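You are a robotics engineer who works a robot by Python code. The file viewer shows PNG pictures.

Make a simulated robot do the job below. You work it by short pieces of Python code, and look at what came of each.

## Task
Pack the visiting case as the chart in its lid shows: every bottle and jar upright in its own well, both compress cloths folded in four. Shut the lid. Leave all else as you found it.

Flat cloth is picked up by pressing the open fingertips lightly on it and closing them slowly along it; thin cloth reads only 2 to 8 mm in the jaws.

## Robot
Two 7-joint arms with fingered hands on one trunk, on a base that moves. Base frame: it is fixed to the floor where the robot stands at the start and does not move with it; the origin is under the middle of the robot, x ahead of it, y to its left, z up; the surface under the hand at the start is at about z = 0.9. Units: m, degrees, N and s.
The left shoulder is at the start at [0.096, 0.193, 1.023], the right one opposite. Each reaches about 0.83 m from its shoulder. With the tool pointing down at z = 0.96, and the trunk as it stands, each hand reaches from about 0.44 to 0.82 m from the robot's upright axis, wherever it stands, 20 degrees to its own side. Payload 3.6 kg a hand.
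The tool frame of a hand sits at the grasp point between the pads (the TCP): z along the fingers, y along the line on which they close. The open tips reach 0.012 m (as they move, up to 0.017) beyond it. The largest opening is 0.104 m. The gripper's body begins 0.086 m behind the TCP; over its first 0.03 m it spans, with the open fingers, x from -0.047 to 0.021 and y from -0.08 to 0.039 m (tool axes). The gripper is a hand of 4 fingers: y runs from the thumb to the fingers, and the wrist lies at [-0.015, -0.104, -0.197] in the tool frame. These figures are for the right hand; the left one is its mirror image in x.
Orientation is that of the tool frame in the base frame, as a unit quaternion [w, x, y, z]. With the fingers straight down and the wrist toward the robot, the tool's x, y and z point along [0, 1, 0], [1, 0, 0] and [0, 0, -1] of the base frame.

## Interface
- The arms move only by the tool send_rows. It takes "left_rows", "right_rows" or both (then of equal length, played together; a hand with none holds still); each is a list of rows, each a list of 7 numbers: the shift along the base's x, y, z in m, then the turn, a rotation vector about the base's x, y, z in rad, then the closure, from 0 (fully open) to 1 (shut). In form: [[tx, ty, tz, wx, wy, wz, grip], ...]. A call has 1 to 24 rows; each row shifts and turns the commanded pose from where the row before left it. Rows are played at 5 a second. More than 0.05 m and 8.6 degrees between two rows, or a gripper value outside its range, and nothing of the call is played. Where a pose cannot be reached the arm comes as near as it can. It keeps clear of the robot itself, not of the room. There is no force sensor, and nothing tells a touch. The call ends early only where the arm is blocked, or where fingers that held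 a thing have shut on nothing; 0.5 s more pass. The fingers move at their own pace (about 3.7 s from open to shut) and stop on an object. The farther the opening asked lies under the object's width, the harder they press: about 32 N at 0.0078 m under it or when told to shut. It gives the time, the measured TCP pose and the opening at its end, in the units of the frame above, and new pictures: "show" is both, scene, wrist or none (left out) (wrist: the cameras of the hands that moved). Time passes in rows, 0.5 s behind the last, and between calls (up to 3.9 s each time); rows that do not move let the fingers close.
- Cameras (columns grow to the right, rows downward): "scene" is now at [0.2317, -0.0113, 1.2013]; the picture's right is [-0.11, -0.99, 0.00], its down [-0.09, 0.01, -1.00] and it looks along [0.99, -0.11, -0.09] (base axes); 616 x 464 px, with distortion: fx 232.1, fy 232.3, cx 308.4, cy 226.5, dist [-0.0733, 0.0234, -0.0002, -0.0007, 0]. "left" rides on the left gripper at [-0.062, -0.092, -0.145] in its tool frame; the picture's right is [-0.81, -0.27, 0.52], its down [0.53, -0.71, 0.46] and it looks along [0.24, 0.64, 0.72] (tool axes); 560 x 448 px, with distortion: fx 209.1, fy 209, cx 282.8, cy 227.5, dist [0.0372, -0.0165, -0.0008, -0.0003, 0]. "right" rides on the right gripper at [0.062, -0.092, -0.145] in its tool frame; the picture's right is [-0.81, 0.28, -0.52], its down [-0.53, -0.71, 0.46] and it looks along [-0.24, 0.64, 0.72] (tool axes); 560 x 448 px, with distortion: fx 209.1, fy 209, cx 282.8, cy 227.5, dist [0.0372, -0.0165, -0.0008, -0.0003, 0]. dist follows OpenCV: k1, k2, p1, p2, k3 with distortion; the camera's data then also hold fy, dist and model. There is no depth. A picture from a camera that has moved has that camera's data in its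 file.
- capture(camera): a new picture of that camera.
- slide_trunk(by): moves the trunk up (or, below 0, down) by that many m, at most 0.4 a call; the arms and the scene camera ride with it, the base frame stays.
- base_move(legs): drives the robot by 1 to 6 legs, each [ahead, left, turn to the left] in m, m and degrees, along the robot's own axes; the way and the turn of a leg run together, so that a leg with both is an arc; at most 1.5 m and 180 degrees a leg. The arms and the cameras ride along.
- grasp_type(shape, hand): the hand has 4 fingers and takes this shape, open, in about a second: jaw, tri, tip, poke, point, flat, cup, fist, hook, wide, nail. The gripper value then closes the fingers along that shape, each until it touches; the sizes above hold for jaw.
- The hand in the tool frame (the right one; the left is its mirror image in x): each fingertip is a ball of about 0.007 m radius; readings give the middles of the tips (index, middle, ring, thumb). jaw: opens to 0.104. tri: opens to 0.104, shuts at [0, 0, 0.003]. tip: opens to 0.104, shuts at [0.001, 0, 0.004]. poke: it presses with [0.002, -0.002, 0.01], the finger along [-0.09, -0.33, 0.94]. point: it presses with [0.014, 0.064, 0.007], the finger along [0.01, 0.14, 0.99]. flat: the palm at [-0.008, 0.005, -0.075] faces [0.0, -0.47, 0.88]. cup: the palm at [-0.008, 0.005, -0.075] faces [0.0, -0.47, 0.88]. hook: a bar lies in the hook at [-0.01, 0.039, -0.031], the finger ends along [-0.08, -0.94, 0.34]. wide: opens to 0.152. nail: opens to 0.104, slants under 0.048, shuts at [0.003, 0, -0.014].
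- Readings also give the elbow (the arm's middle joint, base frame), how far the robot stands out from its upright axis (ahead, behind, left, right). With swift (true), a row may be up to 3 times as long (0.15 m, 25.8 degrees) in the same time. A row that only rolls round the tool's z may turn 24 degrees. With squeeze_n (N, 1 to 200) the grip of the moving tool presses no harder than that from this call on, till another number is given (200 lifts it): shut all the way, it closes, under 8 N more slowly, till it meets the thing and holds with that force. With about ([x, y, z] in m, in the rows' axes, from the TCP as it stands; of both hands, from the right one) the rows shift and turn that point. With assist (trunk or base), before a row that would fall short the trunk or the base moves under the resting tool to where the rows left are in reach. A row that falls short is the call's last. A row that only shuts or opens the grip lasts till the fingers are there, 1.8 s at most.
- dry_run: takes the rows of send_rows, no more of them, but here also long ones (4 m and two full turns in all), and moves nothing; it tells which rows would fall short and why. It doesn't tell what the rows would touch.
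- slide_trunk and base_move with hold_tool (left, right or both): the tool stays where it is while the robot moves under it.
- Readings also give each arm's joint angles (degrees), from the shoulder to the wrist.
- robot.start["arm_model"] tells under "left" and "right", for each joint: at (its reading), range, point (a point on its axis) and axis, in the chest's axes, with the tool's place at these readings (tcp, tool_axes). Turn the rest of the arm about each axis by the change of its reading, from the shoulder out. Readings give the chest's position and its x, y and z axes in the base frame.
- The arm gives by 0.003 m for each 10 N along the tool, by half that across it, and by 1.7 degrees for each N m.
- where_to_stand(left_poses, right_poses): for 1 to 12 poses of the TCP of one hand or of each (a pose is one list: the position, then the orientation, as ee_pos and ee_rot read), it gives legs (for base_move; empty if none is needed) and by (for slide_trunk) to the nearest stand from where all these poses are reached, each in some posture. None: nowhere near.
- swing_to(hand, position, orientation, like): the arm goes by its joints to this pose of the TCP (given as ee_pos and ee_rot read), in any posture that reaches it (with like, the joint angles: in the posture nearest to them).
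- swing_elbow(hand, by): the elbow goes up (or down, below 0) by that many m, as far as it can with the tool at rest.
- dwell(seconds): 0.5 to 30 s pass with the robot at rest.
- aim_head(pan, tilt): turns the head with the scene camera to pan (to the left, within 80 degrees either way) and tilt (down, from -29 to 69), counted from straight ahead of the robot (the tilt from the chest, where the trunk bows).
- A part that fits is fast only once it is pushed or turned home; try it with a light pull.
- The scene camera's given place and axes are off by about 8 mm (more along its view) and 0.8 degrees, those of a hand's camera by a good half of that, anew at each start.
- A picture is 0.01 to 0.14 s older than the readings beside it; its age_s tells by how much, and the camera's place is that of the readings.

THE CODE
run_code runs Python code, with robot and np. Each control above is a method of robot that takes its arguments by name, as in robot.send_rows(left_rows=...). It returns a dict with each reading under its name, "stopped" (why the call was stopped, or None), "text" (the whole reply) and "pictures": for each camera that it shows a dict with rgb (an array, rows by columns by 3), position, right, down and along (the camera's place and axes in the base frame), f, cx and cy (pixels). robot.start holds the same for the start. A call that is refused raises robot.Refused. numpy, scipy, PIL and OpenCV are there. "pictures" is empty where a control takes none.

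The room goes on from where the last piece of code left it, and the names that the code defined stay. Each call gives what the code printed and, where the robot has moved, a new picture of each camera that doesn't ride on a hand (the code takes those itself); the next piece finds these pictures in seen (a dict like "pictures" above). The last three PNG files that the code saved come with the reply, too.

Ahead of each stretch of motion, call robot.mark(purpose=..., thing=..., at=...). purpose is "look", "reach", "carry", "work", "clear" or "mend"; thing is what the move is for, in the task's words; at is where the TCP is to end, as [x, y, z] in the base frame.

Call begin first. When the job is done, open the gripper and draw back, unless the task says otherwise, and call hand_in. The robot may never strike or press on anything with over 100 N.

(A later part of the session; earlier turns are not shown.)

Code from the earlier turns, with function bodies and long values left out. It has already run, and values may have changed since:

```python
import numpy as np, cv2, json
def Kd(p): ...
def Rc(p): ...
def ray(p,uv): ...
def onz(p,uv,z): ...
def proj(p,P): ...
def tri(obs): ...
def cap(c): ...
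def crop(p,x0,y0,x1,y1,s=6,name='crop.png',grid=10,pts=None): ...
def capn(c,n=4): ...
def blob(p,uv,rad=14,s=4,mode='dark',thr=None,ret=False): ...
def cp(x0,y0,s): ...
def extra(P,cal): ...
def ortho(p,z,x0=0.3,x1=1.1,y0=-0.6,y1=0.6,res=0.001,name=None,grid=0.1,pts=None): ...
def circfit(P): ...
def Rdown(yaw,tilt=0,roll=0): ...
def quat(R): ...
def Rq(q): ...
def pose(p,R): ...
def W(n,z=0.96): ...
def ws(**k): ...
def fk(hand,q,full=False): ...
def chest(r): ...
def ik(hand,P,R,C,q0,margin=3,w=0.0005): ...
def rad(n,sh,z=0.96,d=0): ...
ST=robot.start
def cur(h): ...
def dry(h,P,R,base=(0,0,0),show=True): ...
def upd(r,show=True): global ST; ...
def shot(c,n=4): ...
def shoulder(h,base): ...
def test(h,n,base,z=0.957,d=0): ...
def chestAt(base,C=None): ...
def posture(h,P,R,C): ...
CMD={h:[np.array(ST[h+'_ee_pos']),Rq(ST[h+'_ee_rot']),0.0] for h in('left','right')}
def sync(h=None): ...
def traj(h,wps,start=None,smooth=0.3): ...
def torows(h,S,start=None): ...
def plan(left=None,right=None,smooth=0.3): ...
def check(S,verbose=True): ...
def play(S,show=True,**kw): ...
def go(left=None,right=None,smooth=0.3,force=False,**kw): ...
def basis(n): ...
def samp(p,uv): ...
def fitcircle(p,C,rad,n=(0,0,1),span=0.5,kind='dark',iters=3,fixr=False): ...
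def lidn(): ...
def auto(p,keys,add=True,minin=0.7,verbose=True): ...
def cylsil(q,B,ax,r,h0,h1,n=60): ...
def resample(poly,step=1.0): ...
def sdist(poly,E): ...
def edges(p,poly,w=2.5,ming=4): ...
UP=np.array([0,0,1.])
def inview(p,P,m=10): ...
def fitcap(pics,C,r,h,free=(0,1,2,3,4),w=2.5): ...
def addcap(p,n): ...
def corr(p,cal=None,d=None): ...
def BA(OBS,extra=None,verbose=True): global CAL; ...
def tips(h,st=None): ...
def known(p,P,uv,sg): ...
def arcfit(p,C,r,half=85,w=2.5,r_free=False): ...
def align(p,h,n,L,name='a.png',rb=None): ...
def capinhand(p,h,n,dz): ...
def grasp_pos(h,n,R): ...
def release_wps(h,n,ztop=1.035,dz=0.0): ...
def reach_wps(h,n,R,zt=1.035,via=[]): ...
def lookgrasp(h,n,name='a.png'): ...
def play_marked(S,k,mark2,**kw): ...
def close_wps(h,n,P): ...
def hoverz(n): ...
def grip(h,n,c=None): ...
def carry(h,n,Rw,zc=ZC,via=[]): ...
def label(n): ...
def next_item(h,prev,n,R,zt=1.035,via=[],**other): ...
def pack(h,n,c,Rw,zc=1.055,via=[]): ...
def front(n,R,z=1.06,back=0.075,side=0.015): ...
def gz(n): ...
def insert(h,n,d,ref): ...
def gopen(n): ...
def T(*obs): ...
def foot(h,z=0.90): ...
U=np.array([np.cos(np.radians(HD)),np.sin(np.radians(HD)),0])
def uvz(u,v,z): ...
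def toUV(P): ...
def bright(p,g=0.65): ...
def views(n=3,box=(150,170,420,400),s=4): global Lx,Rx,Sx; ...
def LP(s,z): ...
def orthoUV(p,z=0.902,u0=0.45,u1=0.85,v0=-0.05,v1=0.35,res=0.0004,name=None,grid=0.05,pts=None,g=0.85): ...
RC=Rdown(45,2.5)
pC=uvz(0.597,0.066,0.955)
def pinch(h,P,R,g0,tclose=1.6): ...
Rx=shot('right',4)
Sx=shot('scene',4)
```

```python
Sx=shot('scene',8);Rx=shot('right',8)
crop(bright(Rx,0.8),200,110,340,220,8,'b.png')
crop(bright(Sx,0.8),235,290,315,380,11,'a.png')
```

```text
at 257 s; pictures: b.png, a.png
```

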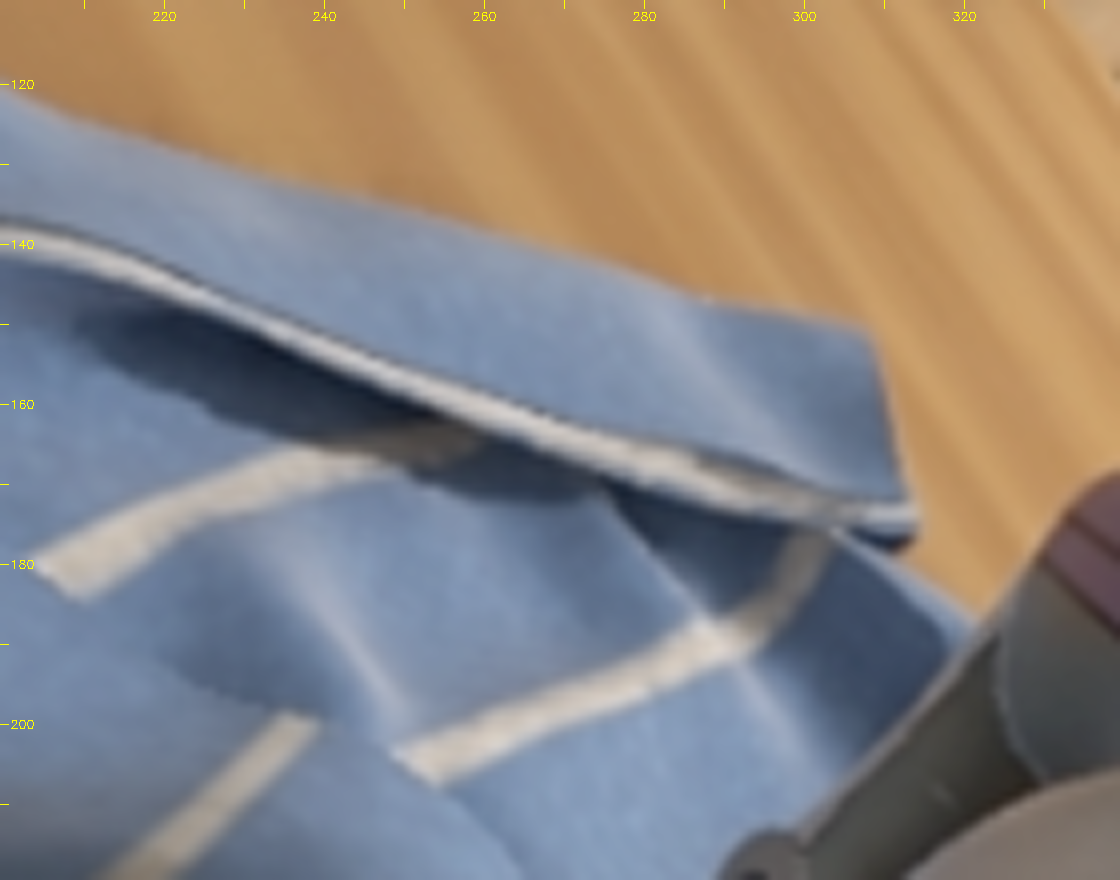

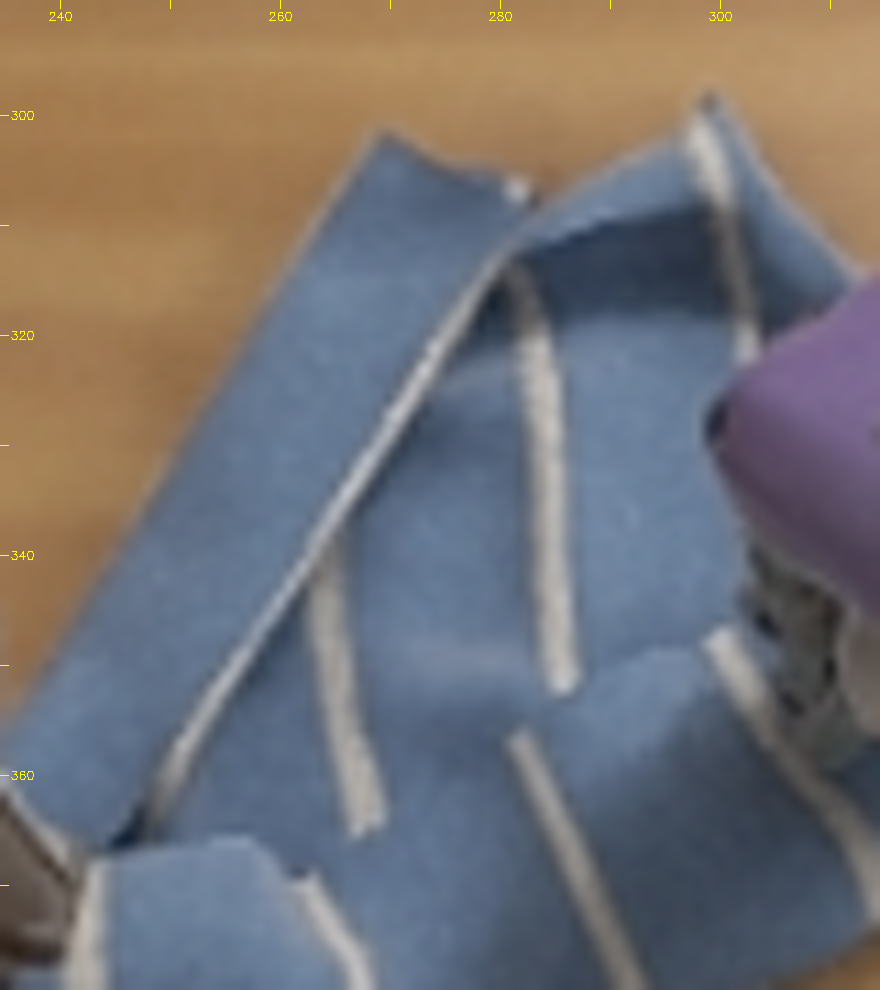

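```python
sa=cp(235,290,11);sb=cp(200,110,8)
Dp=T((Sx,sa(384,130)),(Rx,sb(872,327)));print(toUV(Dp),np.linalg.norm(Dp-cur('left')[0]))
Ds=T((Sx,sa(520,183)),(Rx,sb(912,512)));print(toUV(Ds),np.linalg.norm(Dp-Ds))
print(toUV(T((Sx,sa(512,262)),(Rx,sb(820,535)))),toUV(T((Sx,sa(565,690)),(Rx,sb(415,768)))),toUV(T((Sx,sa(518,735)),(Rx,sb(300,718)))))
print(toUV(cur('left')[0]))
```

```text
[0.674  0.2955 0.931 ] [[0.2, -0.1], [-0.3, -0.2]]
[0.71503888 0.1739818  0.93095815] 0.19889897149307748
[0.67   0.2635 0.9239] [[0.1, -0.0], [-0.1, -0.1]]
[0.70559266 0.14315453 0.92386089] 0.033013978246063946
[0.6532 0.2619 0.9185] [[-0.1, 0.1], [0.2, 0.1]]
[0.5683 0.2289 0.9112] [[0.4, -0.4], [-1.2, -0.5]]
[0.5581 0.2369 0.9094] [[0.0, -0.0], [-0.1, -0.0]]
[0.6887319  0.14451053 0.91851656] [0.59943666 0.1267452  0.91121217] [0.59078833 0.1363998  0.90936084]
[0.52884151 0.24133404 0.9498    ]
at 257 s; pictures: none, as the robot has not moved
```

```python
def curve3d(p1,pl1,p2,pl2):
    q1,q2=corr(p1),corr(p2); pl2=np.array(pl2,float); t=np.linspace(0,len(pl2)-1,200)
    C2=np.c_[np.interp(t,range(len(pl2)),pl2[:,0]),np.interp(t,range(len(pl2)),pl2[:,1])]; out=[]
    rays=[ray(q2,u) for u in C2]
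    for uv in pl1:
        o,v=ray(q1,uv); best=None
        for (o2,v2),u2 in zip(rays,C2):
            n=np.cross(v,v2); d=abs((o2-o)@n)/np.linalg.norm(n)
            if best is None or d<best[0]: best=(d,u2)
        P,e=tri([(q1,uv),(q2,best[1])]); out.append(P); print(toUV(P).round(4),round(best[0]*1000,1))
    return np.array(out)
E=curve3d(Rx,[sb(*q) for q in[(872,327),(790,312),(700,297),(600,260),(450,218),(250,172),(0,92)]],Sx,[sa(*q) for q in[(384,130),(330,220),(270,320),(200,420),(140,520),(70,630),(0,740)]])
RD=Rdown(100,-35);print(RD.round(2))
pD=uvz(0.696,0.166,0.926)
print(ik('right',pD,RD,chest(ST),ST['right_joint angles']))
```

```text
[0.715 0.174 0.931] 0.9
[0.704  0.1807 0.9268] 0.2
[0.6912 0.1878 0.9225] 0.0
[0.6738 0.1948 0.9223] 0.2
[0.6547 0.2067 0.9175] 0.0
[0.6303 0.2196 0.9113] 0.1
[0.6013 0.2338 0.908 ] 0.3
[[-0.98 -0.14  0.1 ]
 [-0.17  0.81 -0.56]
 [ 0.   -0.57 -0.82]]
(array([ 85.06338548,  -4.25893286, -94.66951968,  60.32061481,
        78.22011844, -77.32569764, -23.75945684]), np.float64(4.612639258605242e-05), array([0.57279017, 0.0469925 , 1.20779033]))
at 257 s; pictures: none, as the robot has not moved
```

```python
CMD['right'][2]=1.0
RD=Rdown(85,-35);yd=np.array([np.cos(np.radians(85)),np.sin(np.radians(85)),0])
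pD=uvz(0.698,0.163,0.928)
robot.mark(purpose='mend',thing='blue compress cloth, neighbouring corner',at=pD.tolist())
P=CMD['right'][0]
go(right=[(P+UP*0.004,None,0.85,0.05,0.6),(P+UP*0.05,None,0.72,0.08),(pD+yd*0.018+UP*0.045,RD,0.70,0.1),(pD+yd*0.018+UP*0.012,RD,0.70,0.06),(pD+yd*0.018,RD,0.70,0.03)])
print(toUV(tips('right')).round(4))
Rx=shot('right',4);crop(bright(Rx,0.8),180,170,360,350,6,'b.png',pts=proj(corr(Rx),E))
Sx=shot('scene',4);crop(bright(Sx,0.8),200,270,360,415,6,'a.png',pts=proj(corr(Sx),E))
```

```text
t=266.2 right at [0.6603 0.2994 0.9282] err [-0.4 -0.3  0.2] rot [-0.2  0.2  0.1] open 0.0314 q [81.5, -8.1, -86.8, 52.4, 71.4, -81.1, -13.9] elb [0.561, 0.066, 1.195]
[[0.6976 0.1978 0.9122]
 [0.715  0.1932 0.9126]
 [0.7331 0.1986 0.9774]
 [0.6967 0.1593 0.9393]]
at 266 s; pictures: scene, b.png, a.png
```

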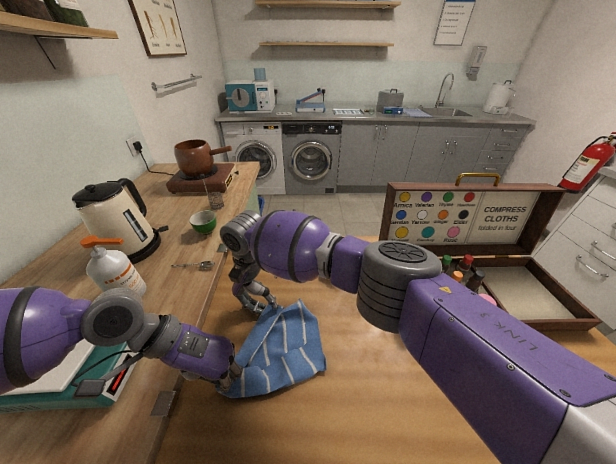

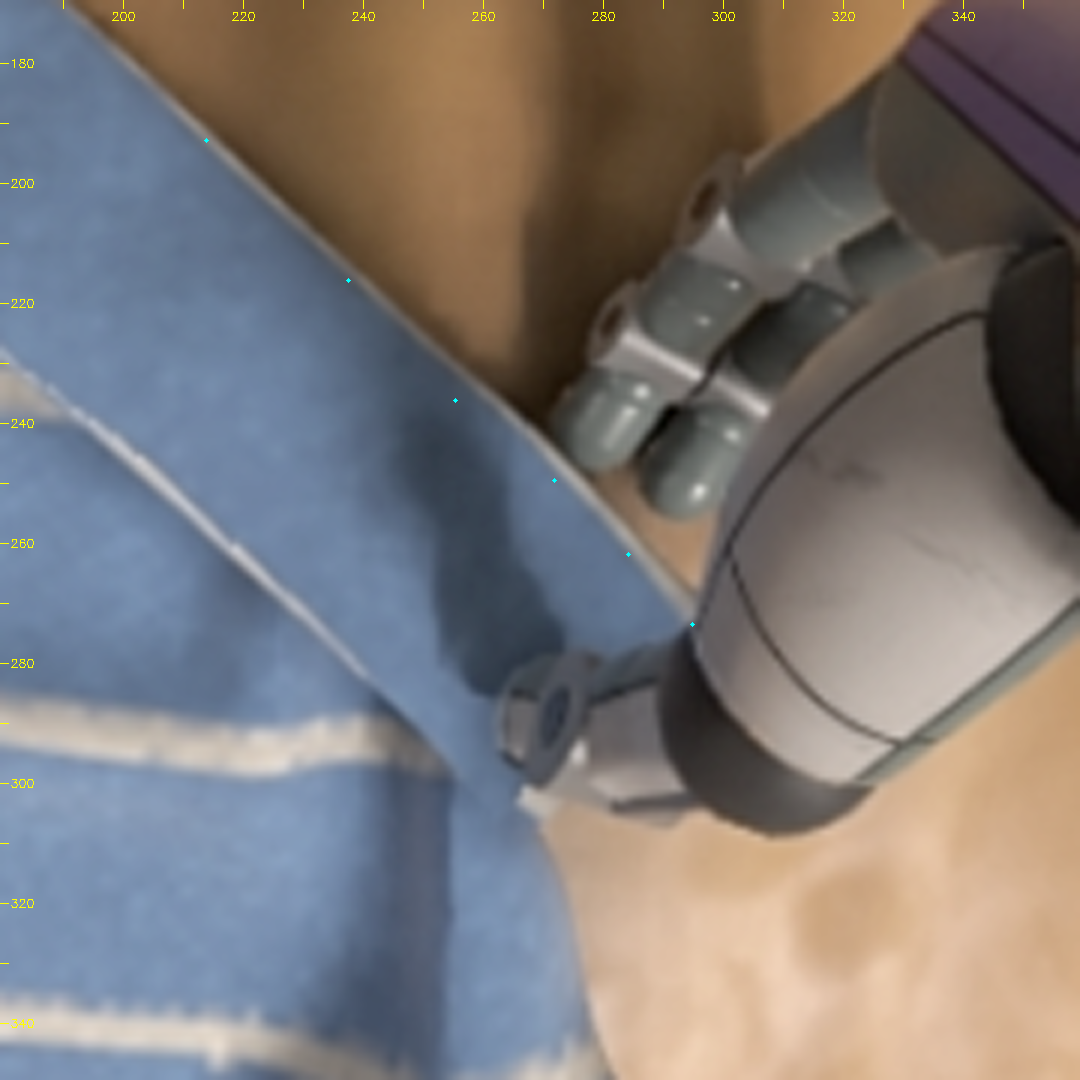

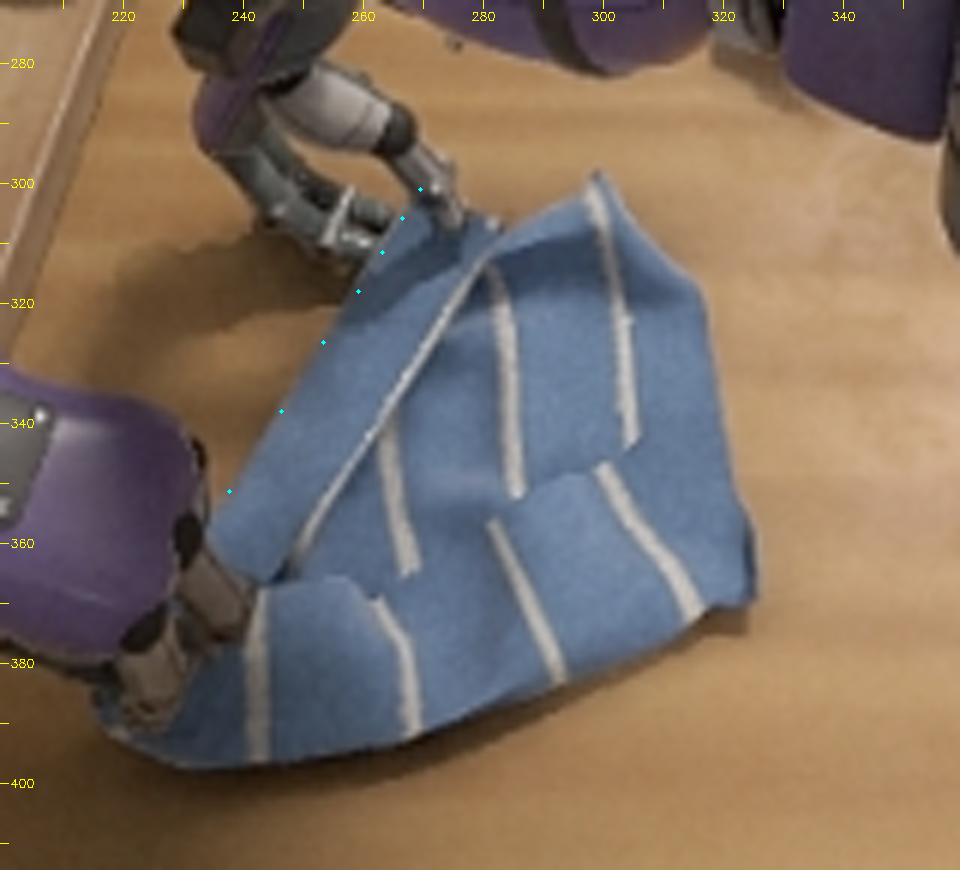

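```python
pD2=pD-yd*0.003-U*0.007
go(right=[(pD2,RD,0.72,0.035),(pD2-UP*0.001,RD,0.94,0.03,1.2),(None,None,0.94,0.1,0.3)],smooth=0.15)
print(ST['right_fingertips'])
Rx=shot('right',4);crop(bright(Rx,0.8),200,190,340,330,6,'b.png')
Sx=shot('scene',4);crop(bright(Sx,0.8),230,275,320,345,9,'a.png')
```

```text
t=269.7 right at [0.6517 0.2776 0.9269] err [-0.2  0.1 -0.1] rot [-0.2  0.2 -0. ] open 0.006 q [81.7, -2.2, -88.5, 62.5, 72.0, -81.2, -9.5] elb [0.572, 0.035, 1.193]
[[0.0091, 0.0095, 0.0038], [-0.0083, 0.0067, 0.0018], [-0.0256, -0.0038, -0.0659], [0.0022, -0.0033, 0.0007]]
at 271 s; pictures: scene, b.png, a.png
```

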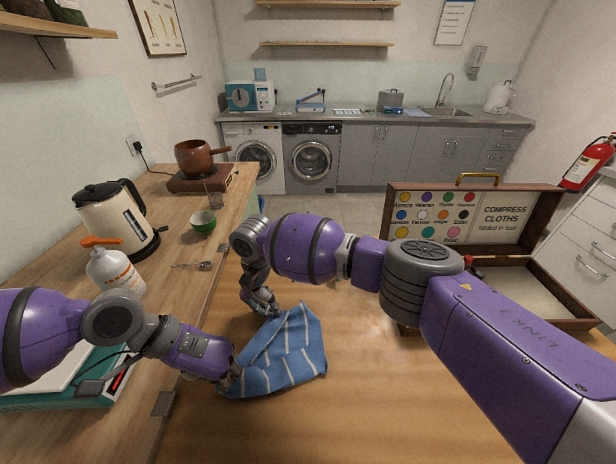

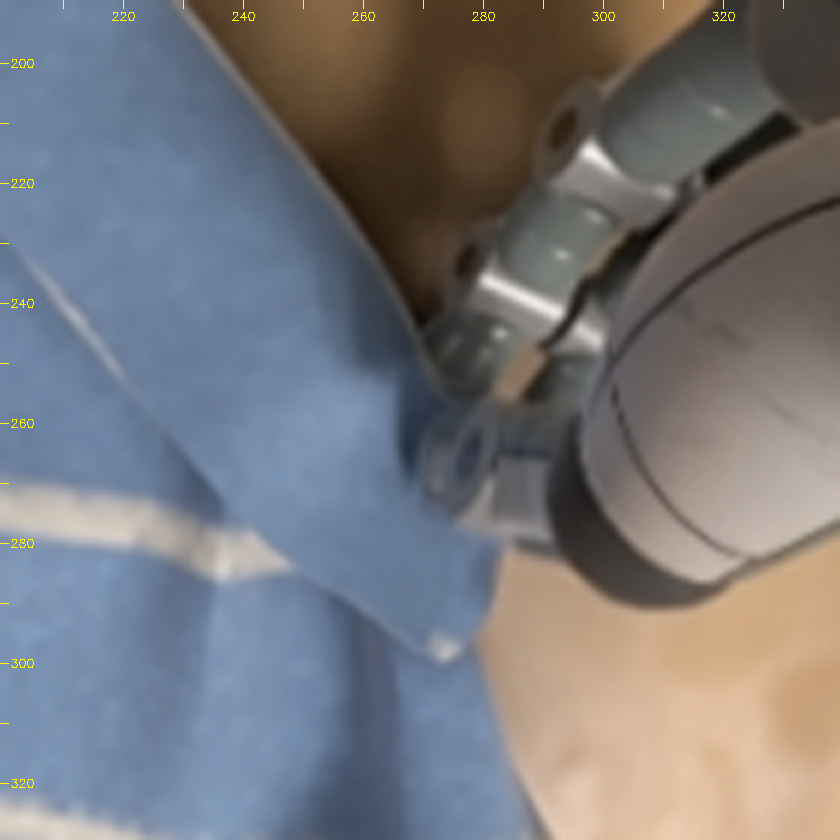

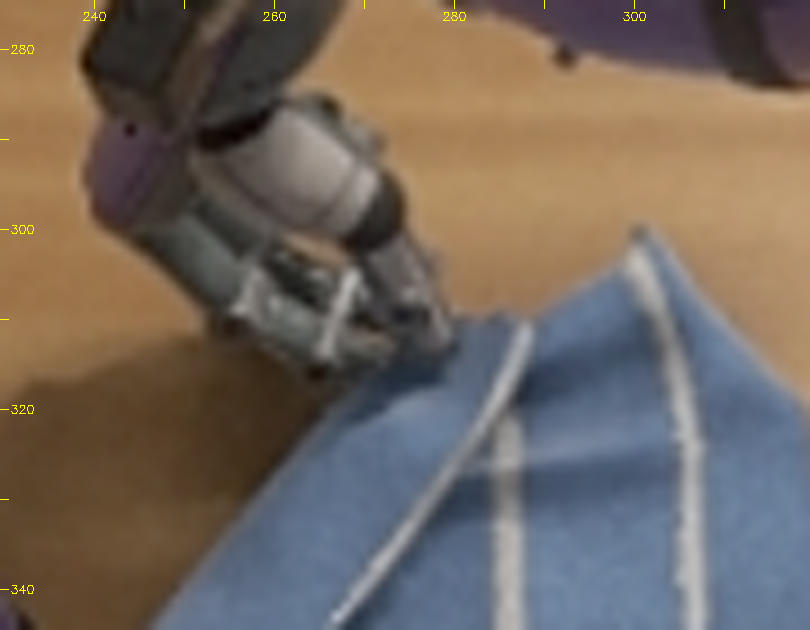

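```python
def totool(h,p,uv,y=0.0):
    P=np.array(p['st'][h+'_ee_pos']);R=Rq(p['st'][h+'_ee_rot']);o,v=ray(corr(p),uv);o=R.T@(o-P);v=R.T@v
    return o+v*(y-o[1])/v[1]
crop(bright(Rx,0.6),255,230,315,285,16,'b.png',pts=proj(corr(Rx),tips('right')))
for uv in[(270.5,250),(274,256),(280,257),(288,257.5),(295,259)]: print((totool('right',Rx,uv,0.002)*1000).round(1))
```

```text
[15.4  2.  -2.9]
[8.8 2.  2. ]
[ 4.6  2.  -1.5]
[-0.2  2.  -7.1]
[ -5.2   2.  -10.6]
at 271 s; pictures: b.png
```

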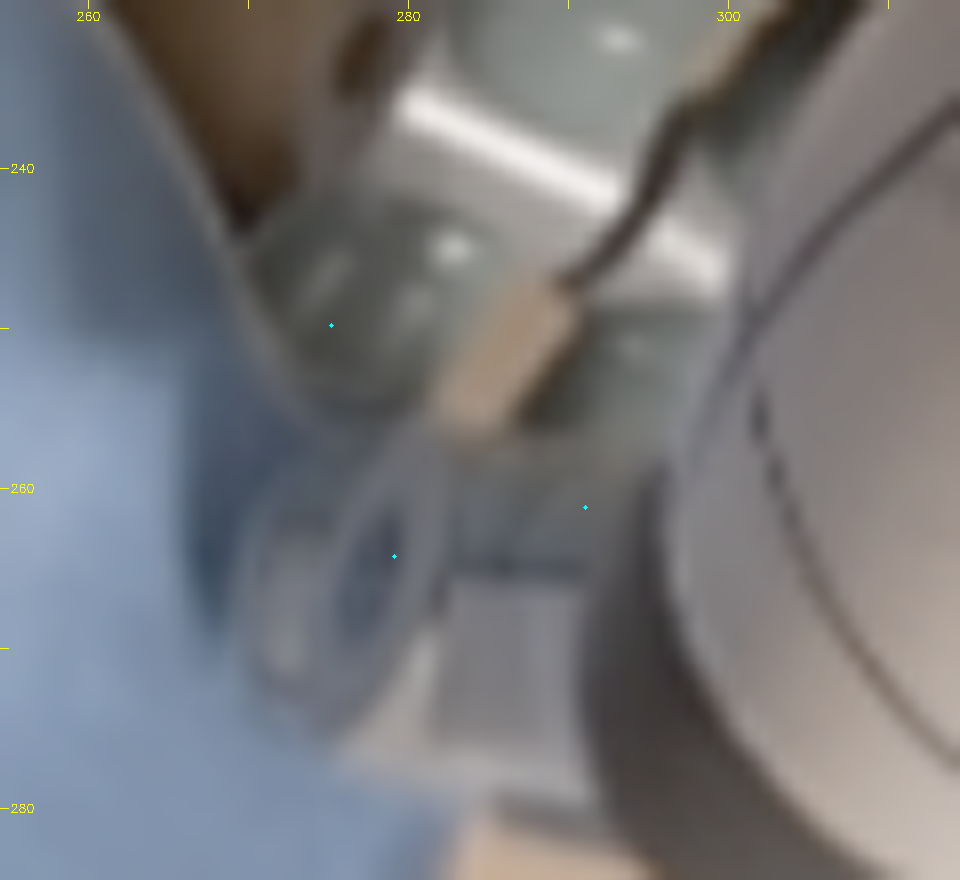

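```python
RD=Rdown(85,-46)
def tcp_for_fingers(F,R,half): return F-R@np.array([0,half,0.0035])
F0=uvz(0.696,0.186,0.9095)
go(right=[(None,None,0.8,0.1,0.6),(tcp_for_fingers(F0,RD,0.020),RD,0.75,0.04,0.8)],smooth=0.15)
print(toUV(tips('right')).round(4))
Rx=shot('right',4);crop(bright(Rx,0.8),180,170,360,350,6,'b.png',pts=proj(corr(Rx),E))
Sx=shot('scene',4);crop(bright(Sx,0.8),230,275,320,365,10,'a.png',pts=proj(corr(Sx),E))
```

```text
t=273.6 right at [0.6516 0.293  0.9263] err [-0.5  0.3 -0. ] rot [ 0.1 -0.  -0.3] open 0.0259 q [82.4, -17.7, -91.2, 37.7, 72.4, -87.2, -17.4] elb [0.538, 0.113, 1.202]
[[0.6855 0.1885 0.9091]
 [0.7044 0.1823 0.9117]
 [0.7257 0.2022 0.97  ]
 [0.6889 0.1587 0.9395]]
at 274 s; pictures: scene, b.png, a.png
```

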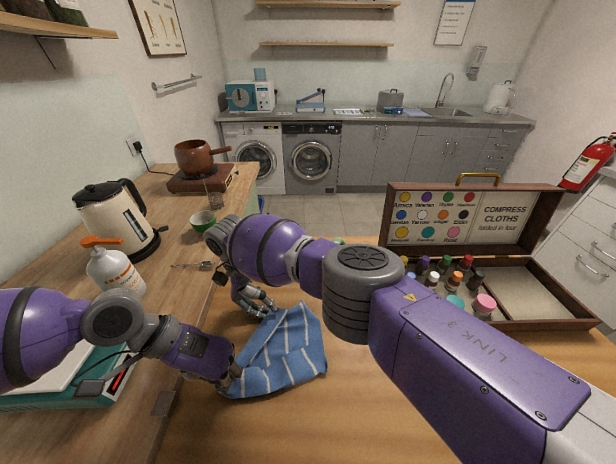

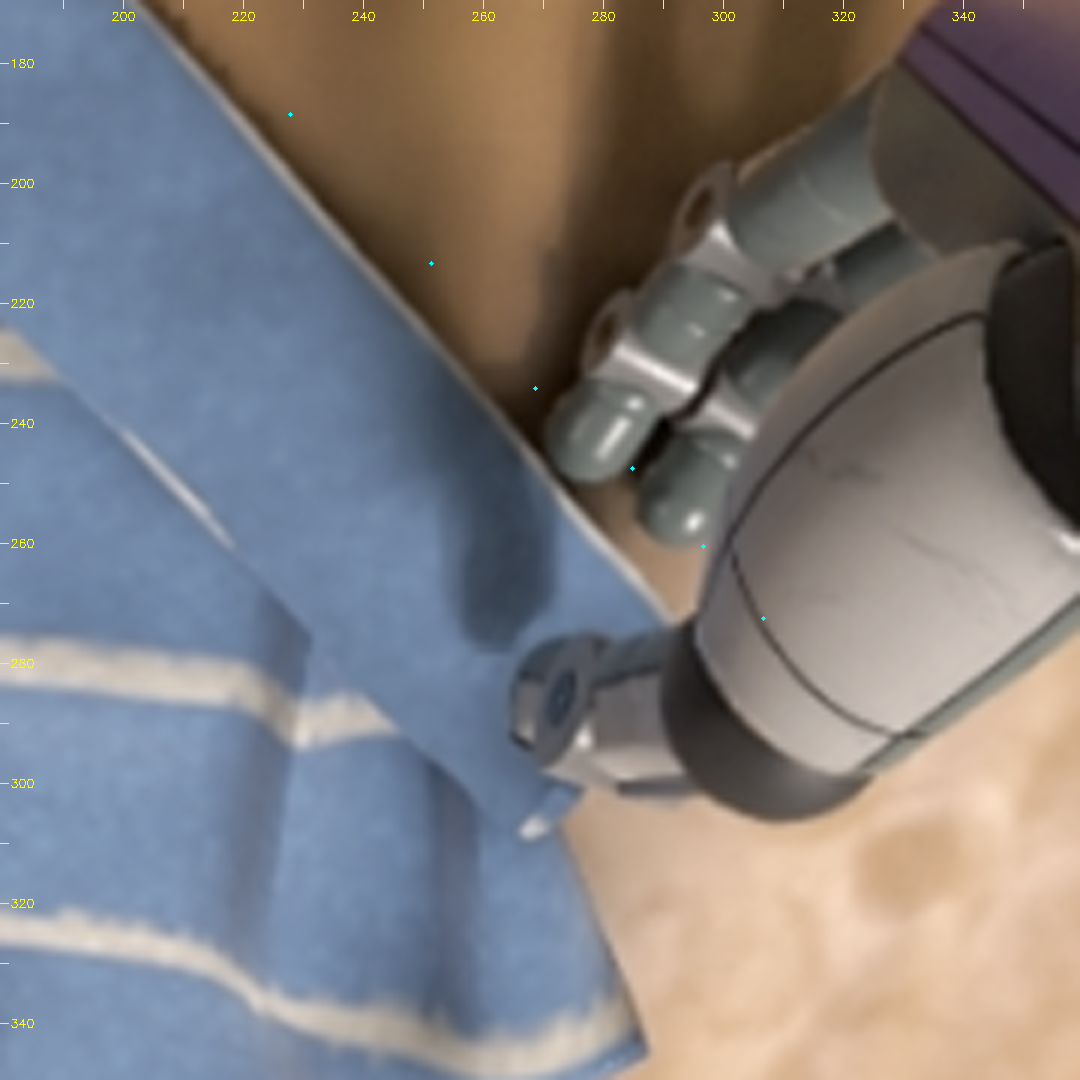

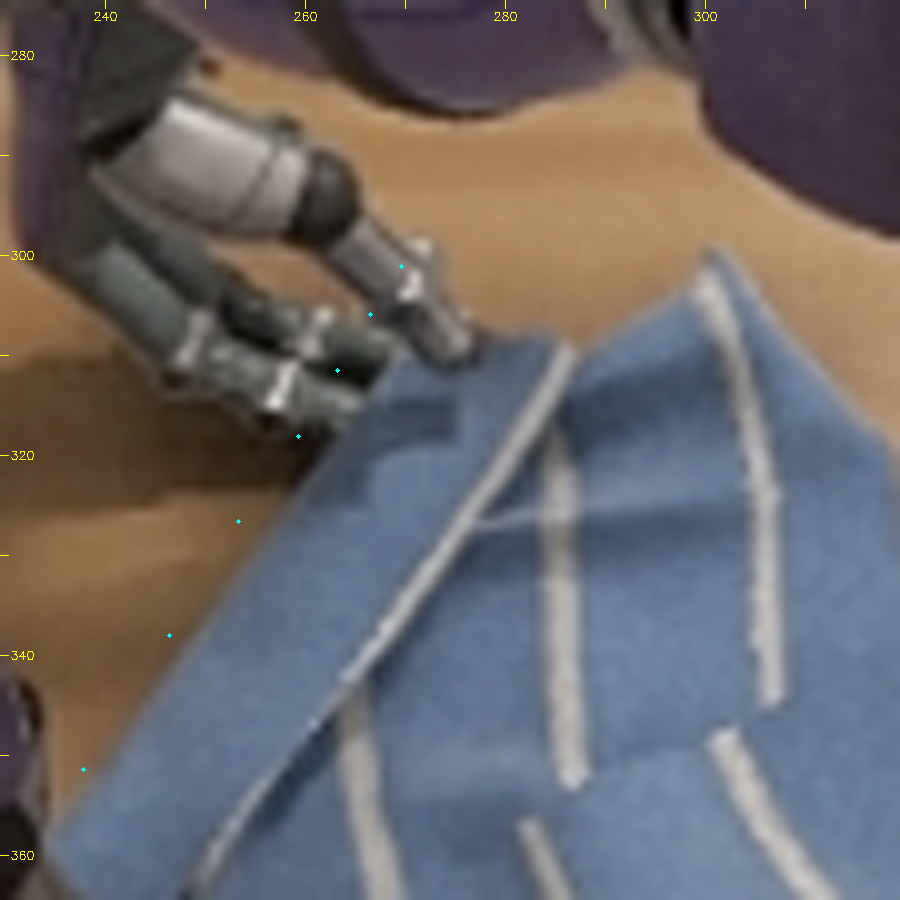

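```python
sa=cp(230,275,10);sb=cp(180,170,6)
E=curve3d(Rx,[sb(*q) for q in[(668,618),(610,552),(545,472),(450,365),(300,190)]],Sx,[sa(*q) for q in[(425,310),(398,347),(345,425),(285,500),(200,620),(100,770)]])
print(toUV(T((Sx,sa(568,350)),(Rx,sb(535,828)))))
```

```text
[0.7028 0.1688 0.9268] 0.0
[0.6916 0.1754 0.9251] 0.2
[0.6792 0.1833 0.9214] 0.1
[0.6614 0.1941 0.9208] 0.0
[0.6347 0.2105 0.9159] 0.1
[0.6617 0.2502 0.9252] [[0.0, -0.0], [-0.0, -0.0]]
[0.69511184 0.13148449 0.92516874]
at 274 s; pictures: none, as the robot has not moved
```

```python
F1=uvz(0.687,0.156,0.908)
go(right=[(tcp_for_fingers(F0-UP*0.0015,RD,0.020),RD,0.75,0.03),(tcp_for_fingers(F1,RD,0.020),RD,0.75,0.03),(tcp_for_fingers(F1+UP*0.005,RD,0.007),RD,0.95,0.03,1.2),(None,None,0.95,0.1,0.3)],smooth=0.15)
print(ST['right_fingertips'])
Rx=shot('right',4);crop(bright(Rx,0.7),230,210,330,310,9,'b.png',pts=proj(corr(Rx),tips('right')))
Sx=shot('scene',4);crop(bright(Sx,0.8),230,275,320,365,10,'a.png')
```

```text
t=276.9 right at [0.6487 0.2713 0.9203] err [-0.6  0.7 -0.2] rot [-0.1  0.1 -0.1] open 0.0052 q [81.6, -11.3, -91.1, 48.2, 71.4, -88.1, -13.4] elb [0.553, 0.082, 1.194]
[[0.0093, 0.0094, 0.0047], [-0.0087, 0.0065, 0.0016], [-0.0252, -0.0045, -0.0659], [0.0027, -0.0035, 0.0011]]
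at 277 s; pictures: scene, b.png, a.png
```

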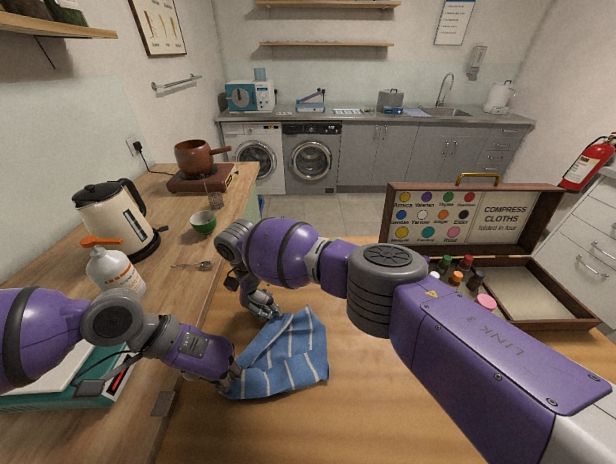

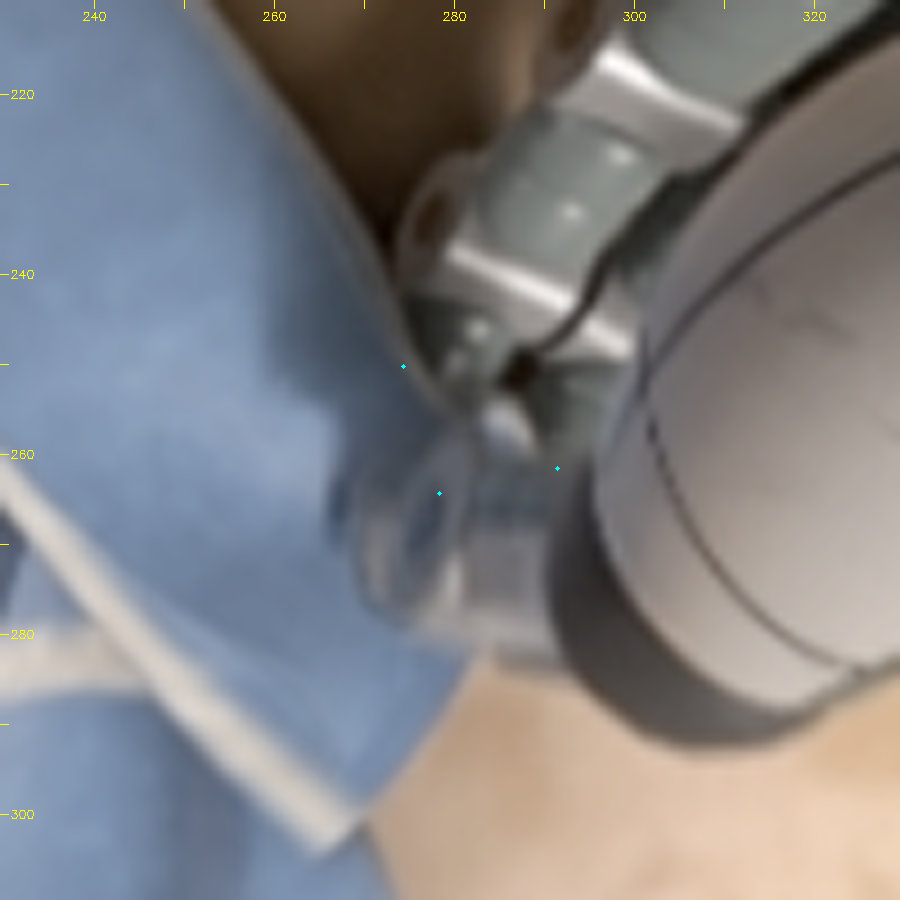

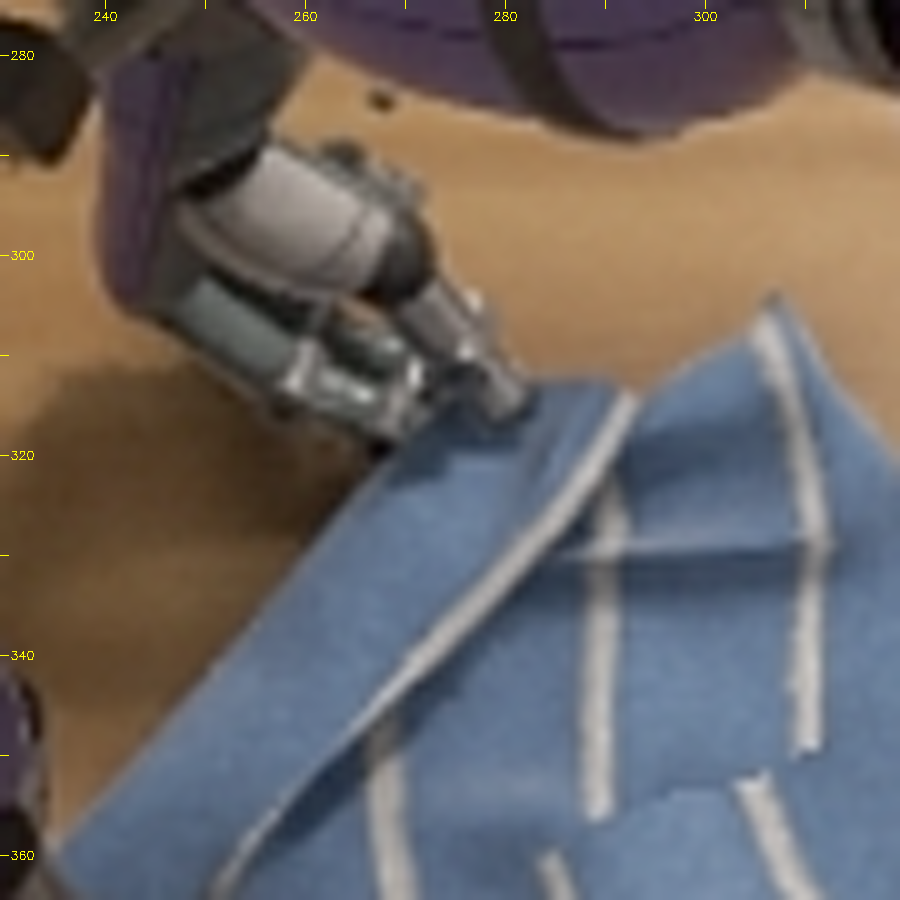

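```python
def go2(left=None,right=None,smooth=0.3,**kw):
    """like go, but a zero opening (thin cloth) does not end the move"""
    S=plan(left,right,smooth)
    if not check(S): raise RuntimeError('dry run falls short')
    return play(S,**kw)
P=CMD['right'][0]
go2(right=[(None,None,1.0,0.1,0.5),(None,None,1.0,0.1,0.3),(P+UP*0.045-U*0.005,Rdown(85,-38),1,0.05)],smooth=0.2)
print(ST['right_fingertips'])
Rx=shot('right',4);crop(bright(Rx,0.7),200,190,340,330,6,'b.png',pts=proj(corr(Rx),tips('right')))
Sx=shot('scene',4);crop(bright(Sx,0.8),200,265,340,405,6,'a.png')
```

```text
t=280.4 right at [0.6443 0.2701 0.9656] err [-0.   0.4  0.1] rot [-0.3  0.   0.1] open 0.0 q [85.3, -1.5, -87.5, 67.2, 73.9, -87.6, -6.3] elb [0.579, 0.033, 1.211]
[[0.0092, 0.0058, 0.004], [-0.0101, 0.0047, 0.0029], [-0.0252, -0.0044, -0.0659], [0.0006, -0.0041, 0.0002]]
at 282 s; pictures: scene, b.png, a.png
```

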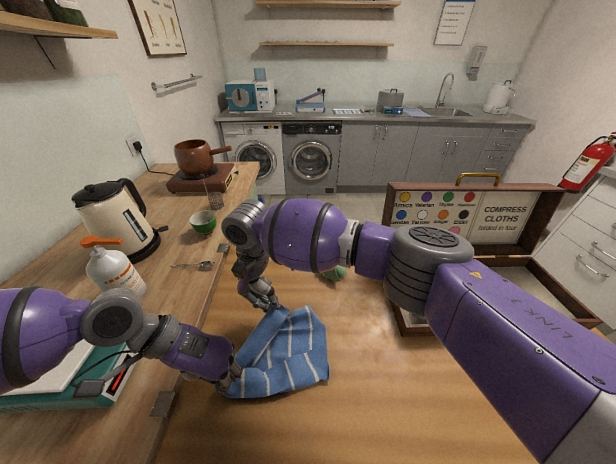

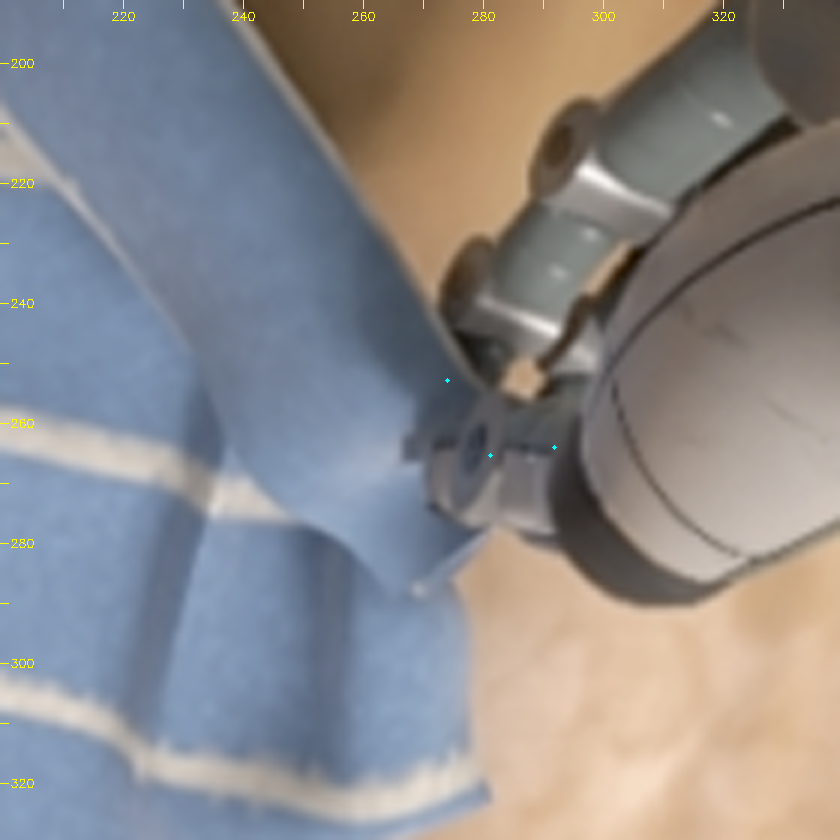

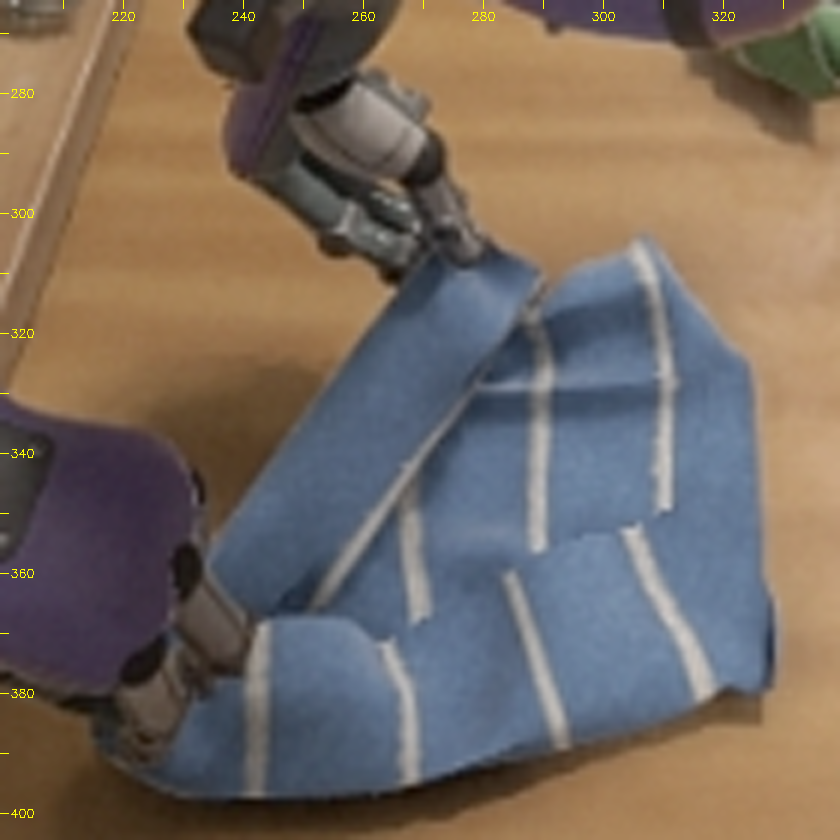

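```python
robot.mark(purpose='work',thing='blue compress cloth: lift and spread',at=uvz(0.68,0.025,1.21).tolist())
go2(right=[(uvz(0.69,0.10,1.07),Rdown(60,-10),1,0.1,1.6),(uvz(0.68,0.025,1.21),Rdown(22,10),1,0.1,1.9)],
    left=[(uvz(0.575,0.245,1.07),Rdown(-50,3),1,0.1,1.6),(uvz(0.68,0.225,1.21),Rdown(-2,10),1,0.1,1.9)])
views(box=(170,150,420,380),s=4)
```

```text
t=286.0 left at [0.6316 0.3398 1.2102] err [1.  0.1 0.2] rot [ 0.2 -0.2  0.1] open 0.0 q [108.4, 59.7, -77.5, 134.4, 63.3, -79.6, 64.6] elb [0.357, 0.606, 1.325]
t=286.0 right at [0.6646 0.1432 1.2094] err [-0.7  0.5 -0.6] rot [ 0.1 -0.1 -0.1] open 0.0 q [94.7, 40.3, -63.0, 131.9, 55.0, -96.9, 69.0] elb [0.573, -0.191, 1.28]
at 287 s; pictures: scene, a.png, b.png, c.png
```

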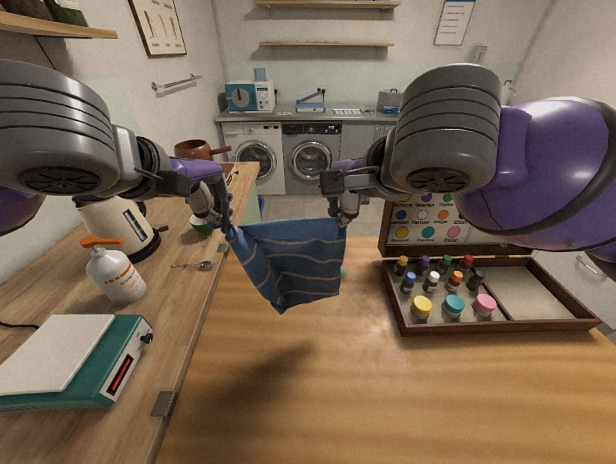

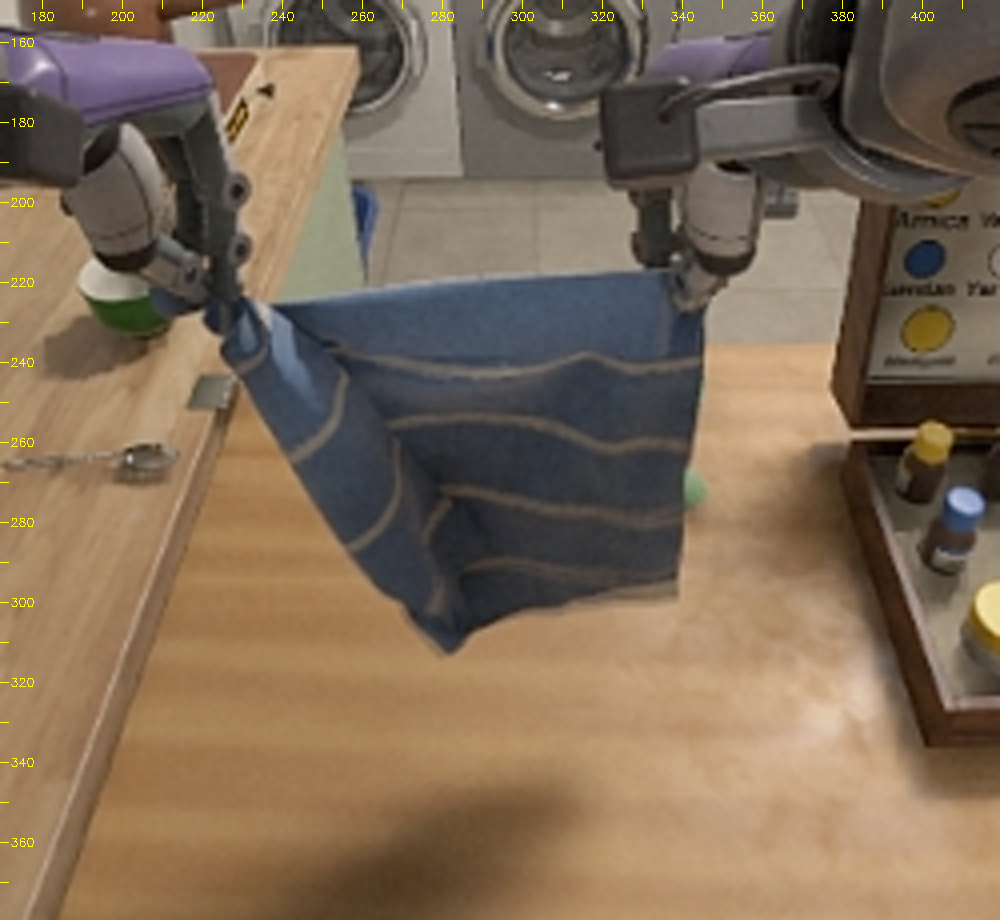

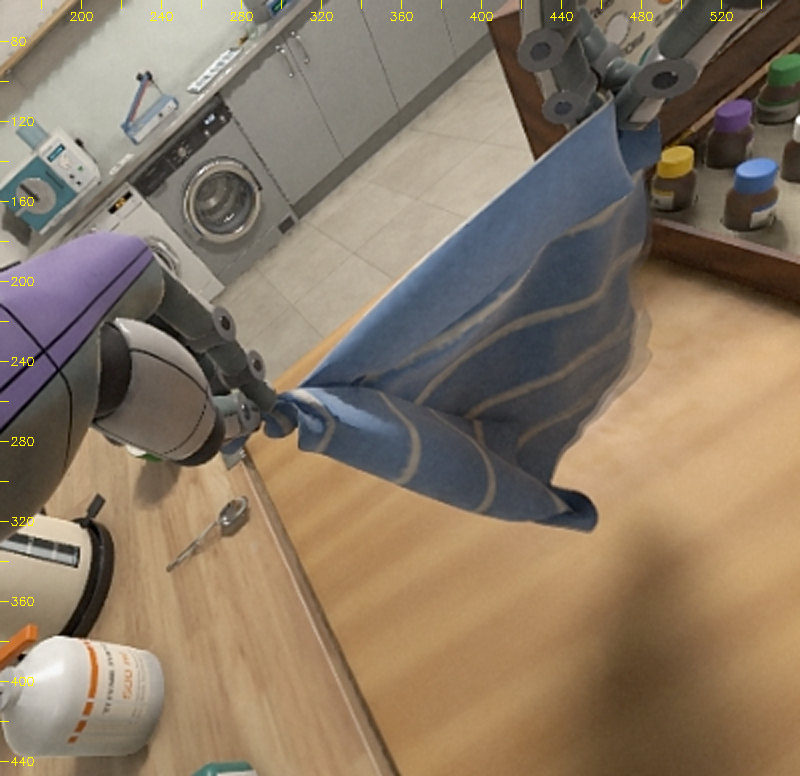

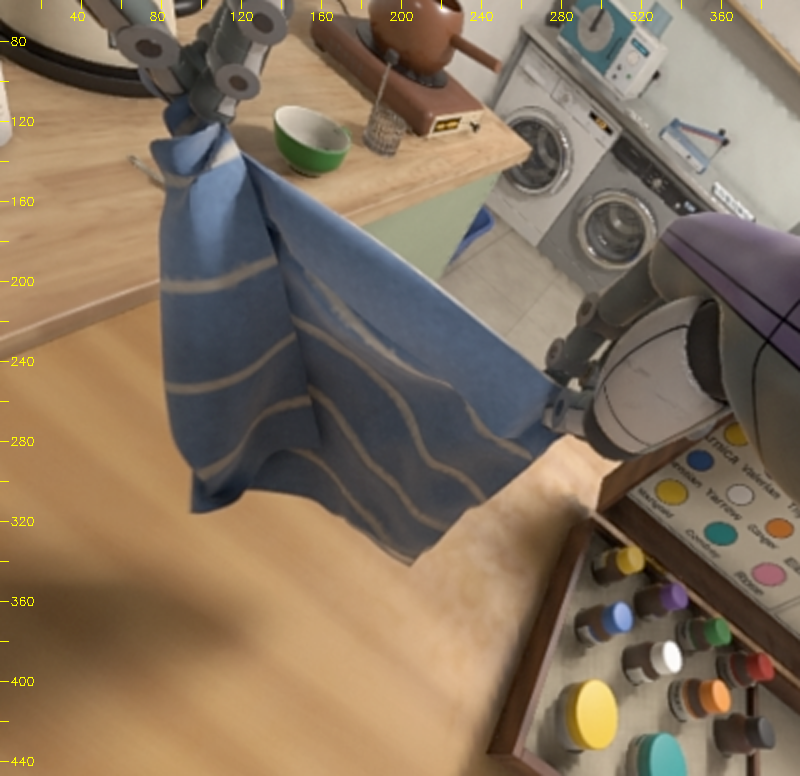

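```python
Sx=shot('scene',6);Lx=shot('left',6);Rx=shot('right',6)
crop(bright(Sx,0.7),200,200,360,325,7,'a.png');crop(bright(Lx,0.7),255,210,475,340,5,'b.png');crop(bright(Rx,0.7),50,70,230,350,4,'c.png')
```

```text
at 289 s; pictures: a.png, b.png, c.png
```

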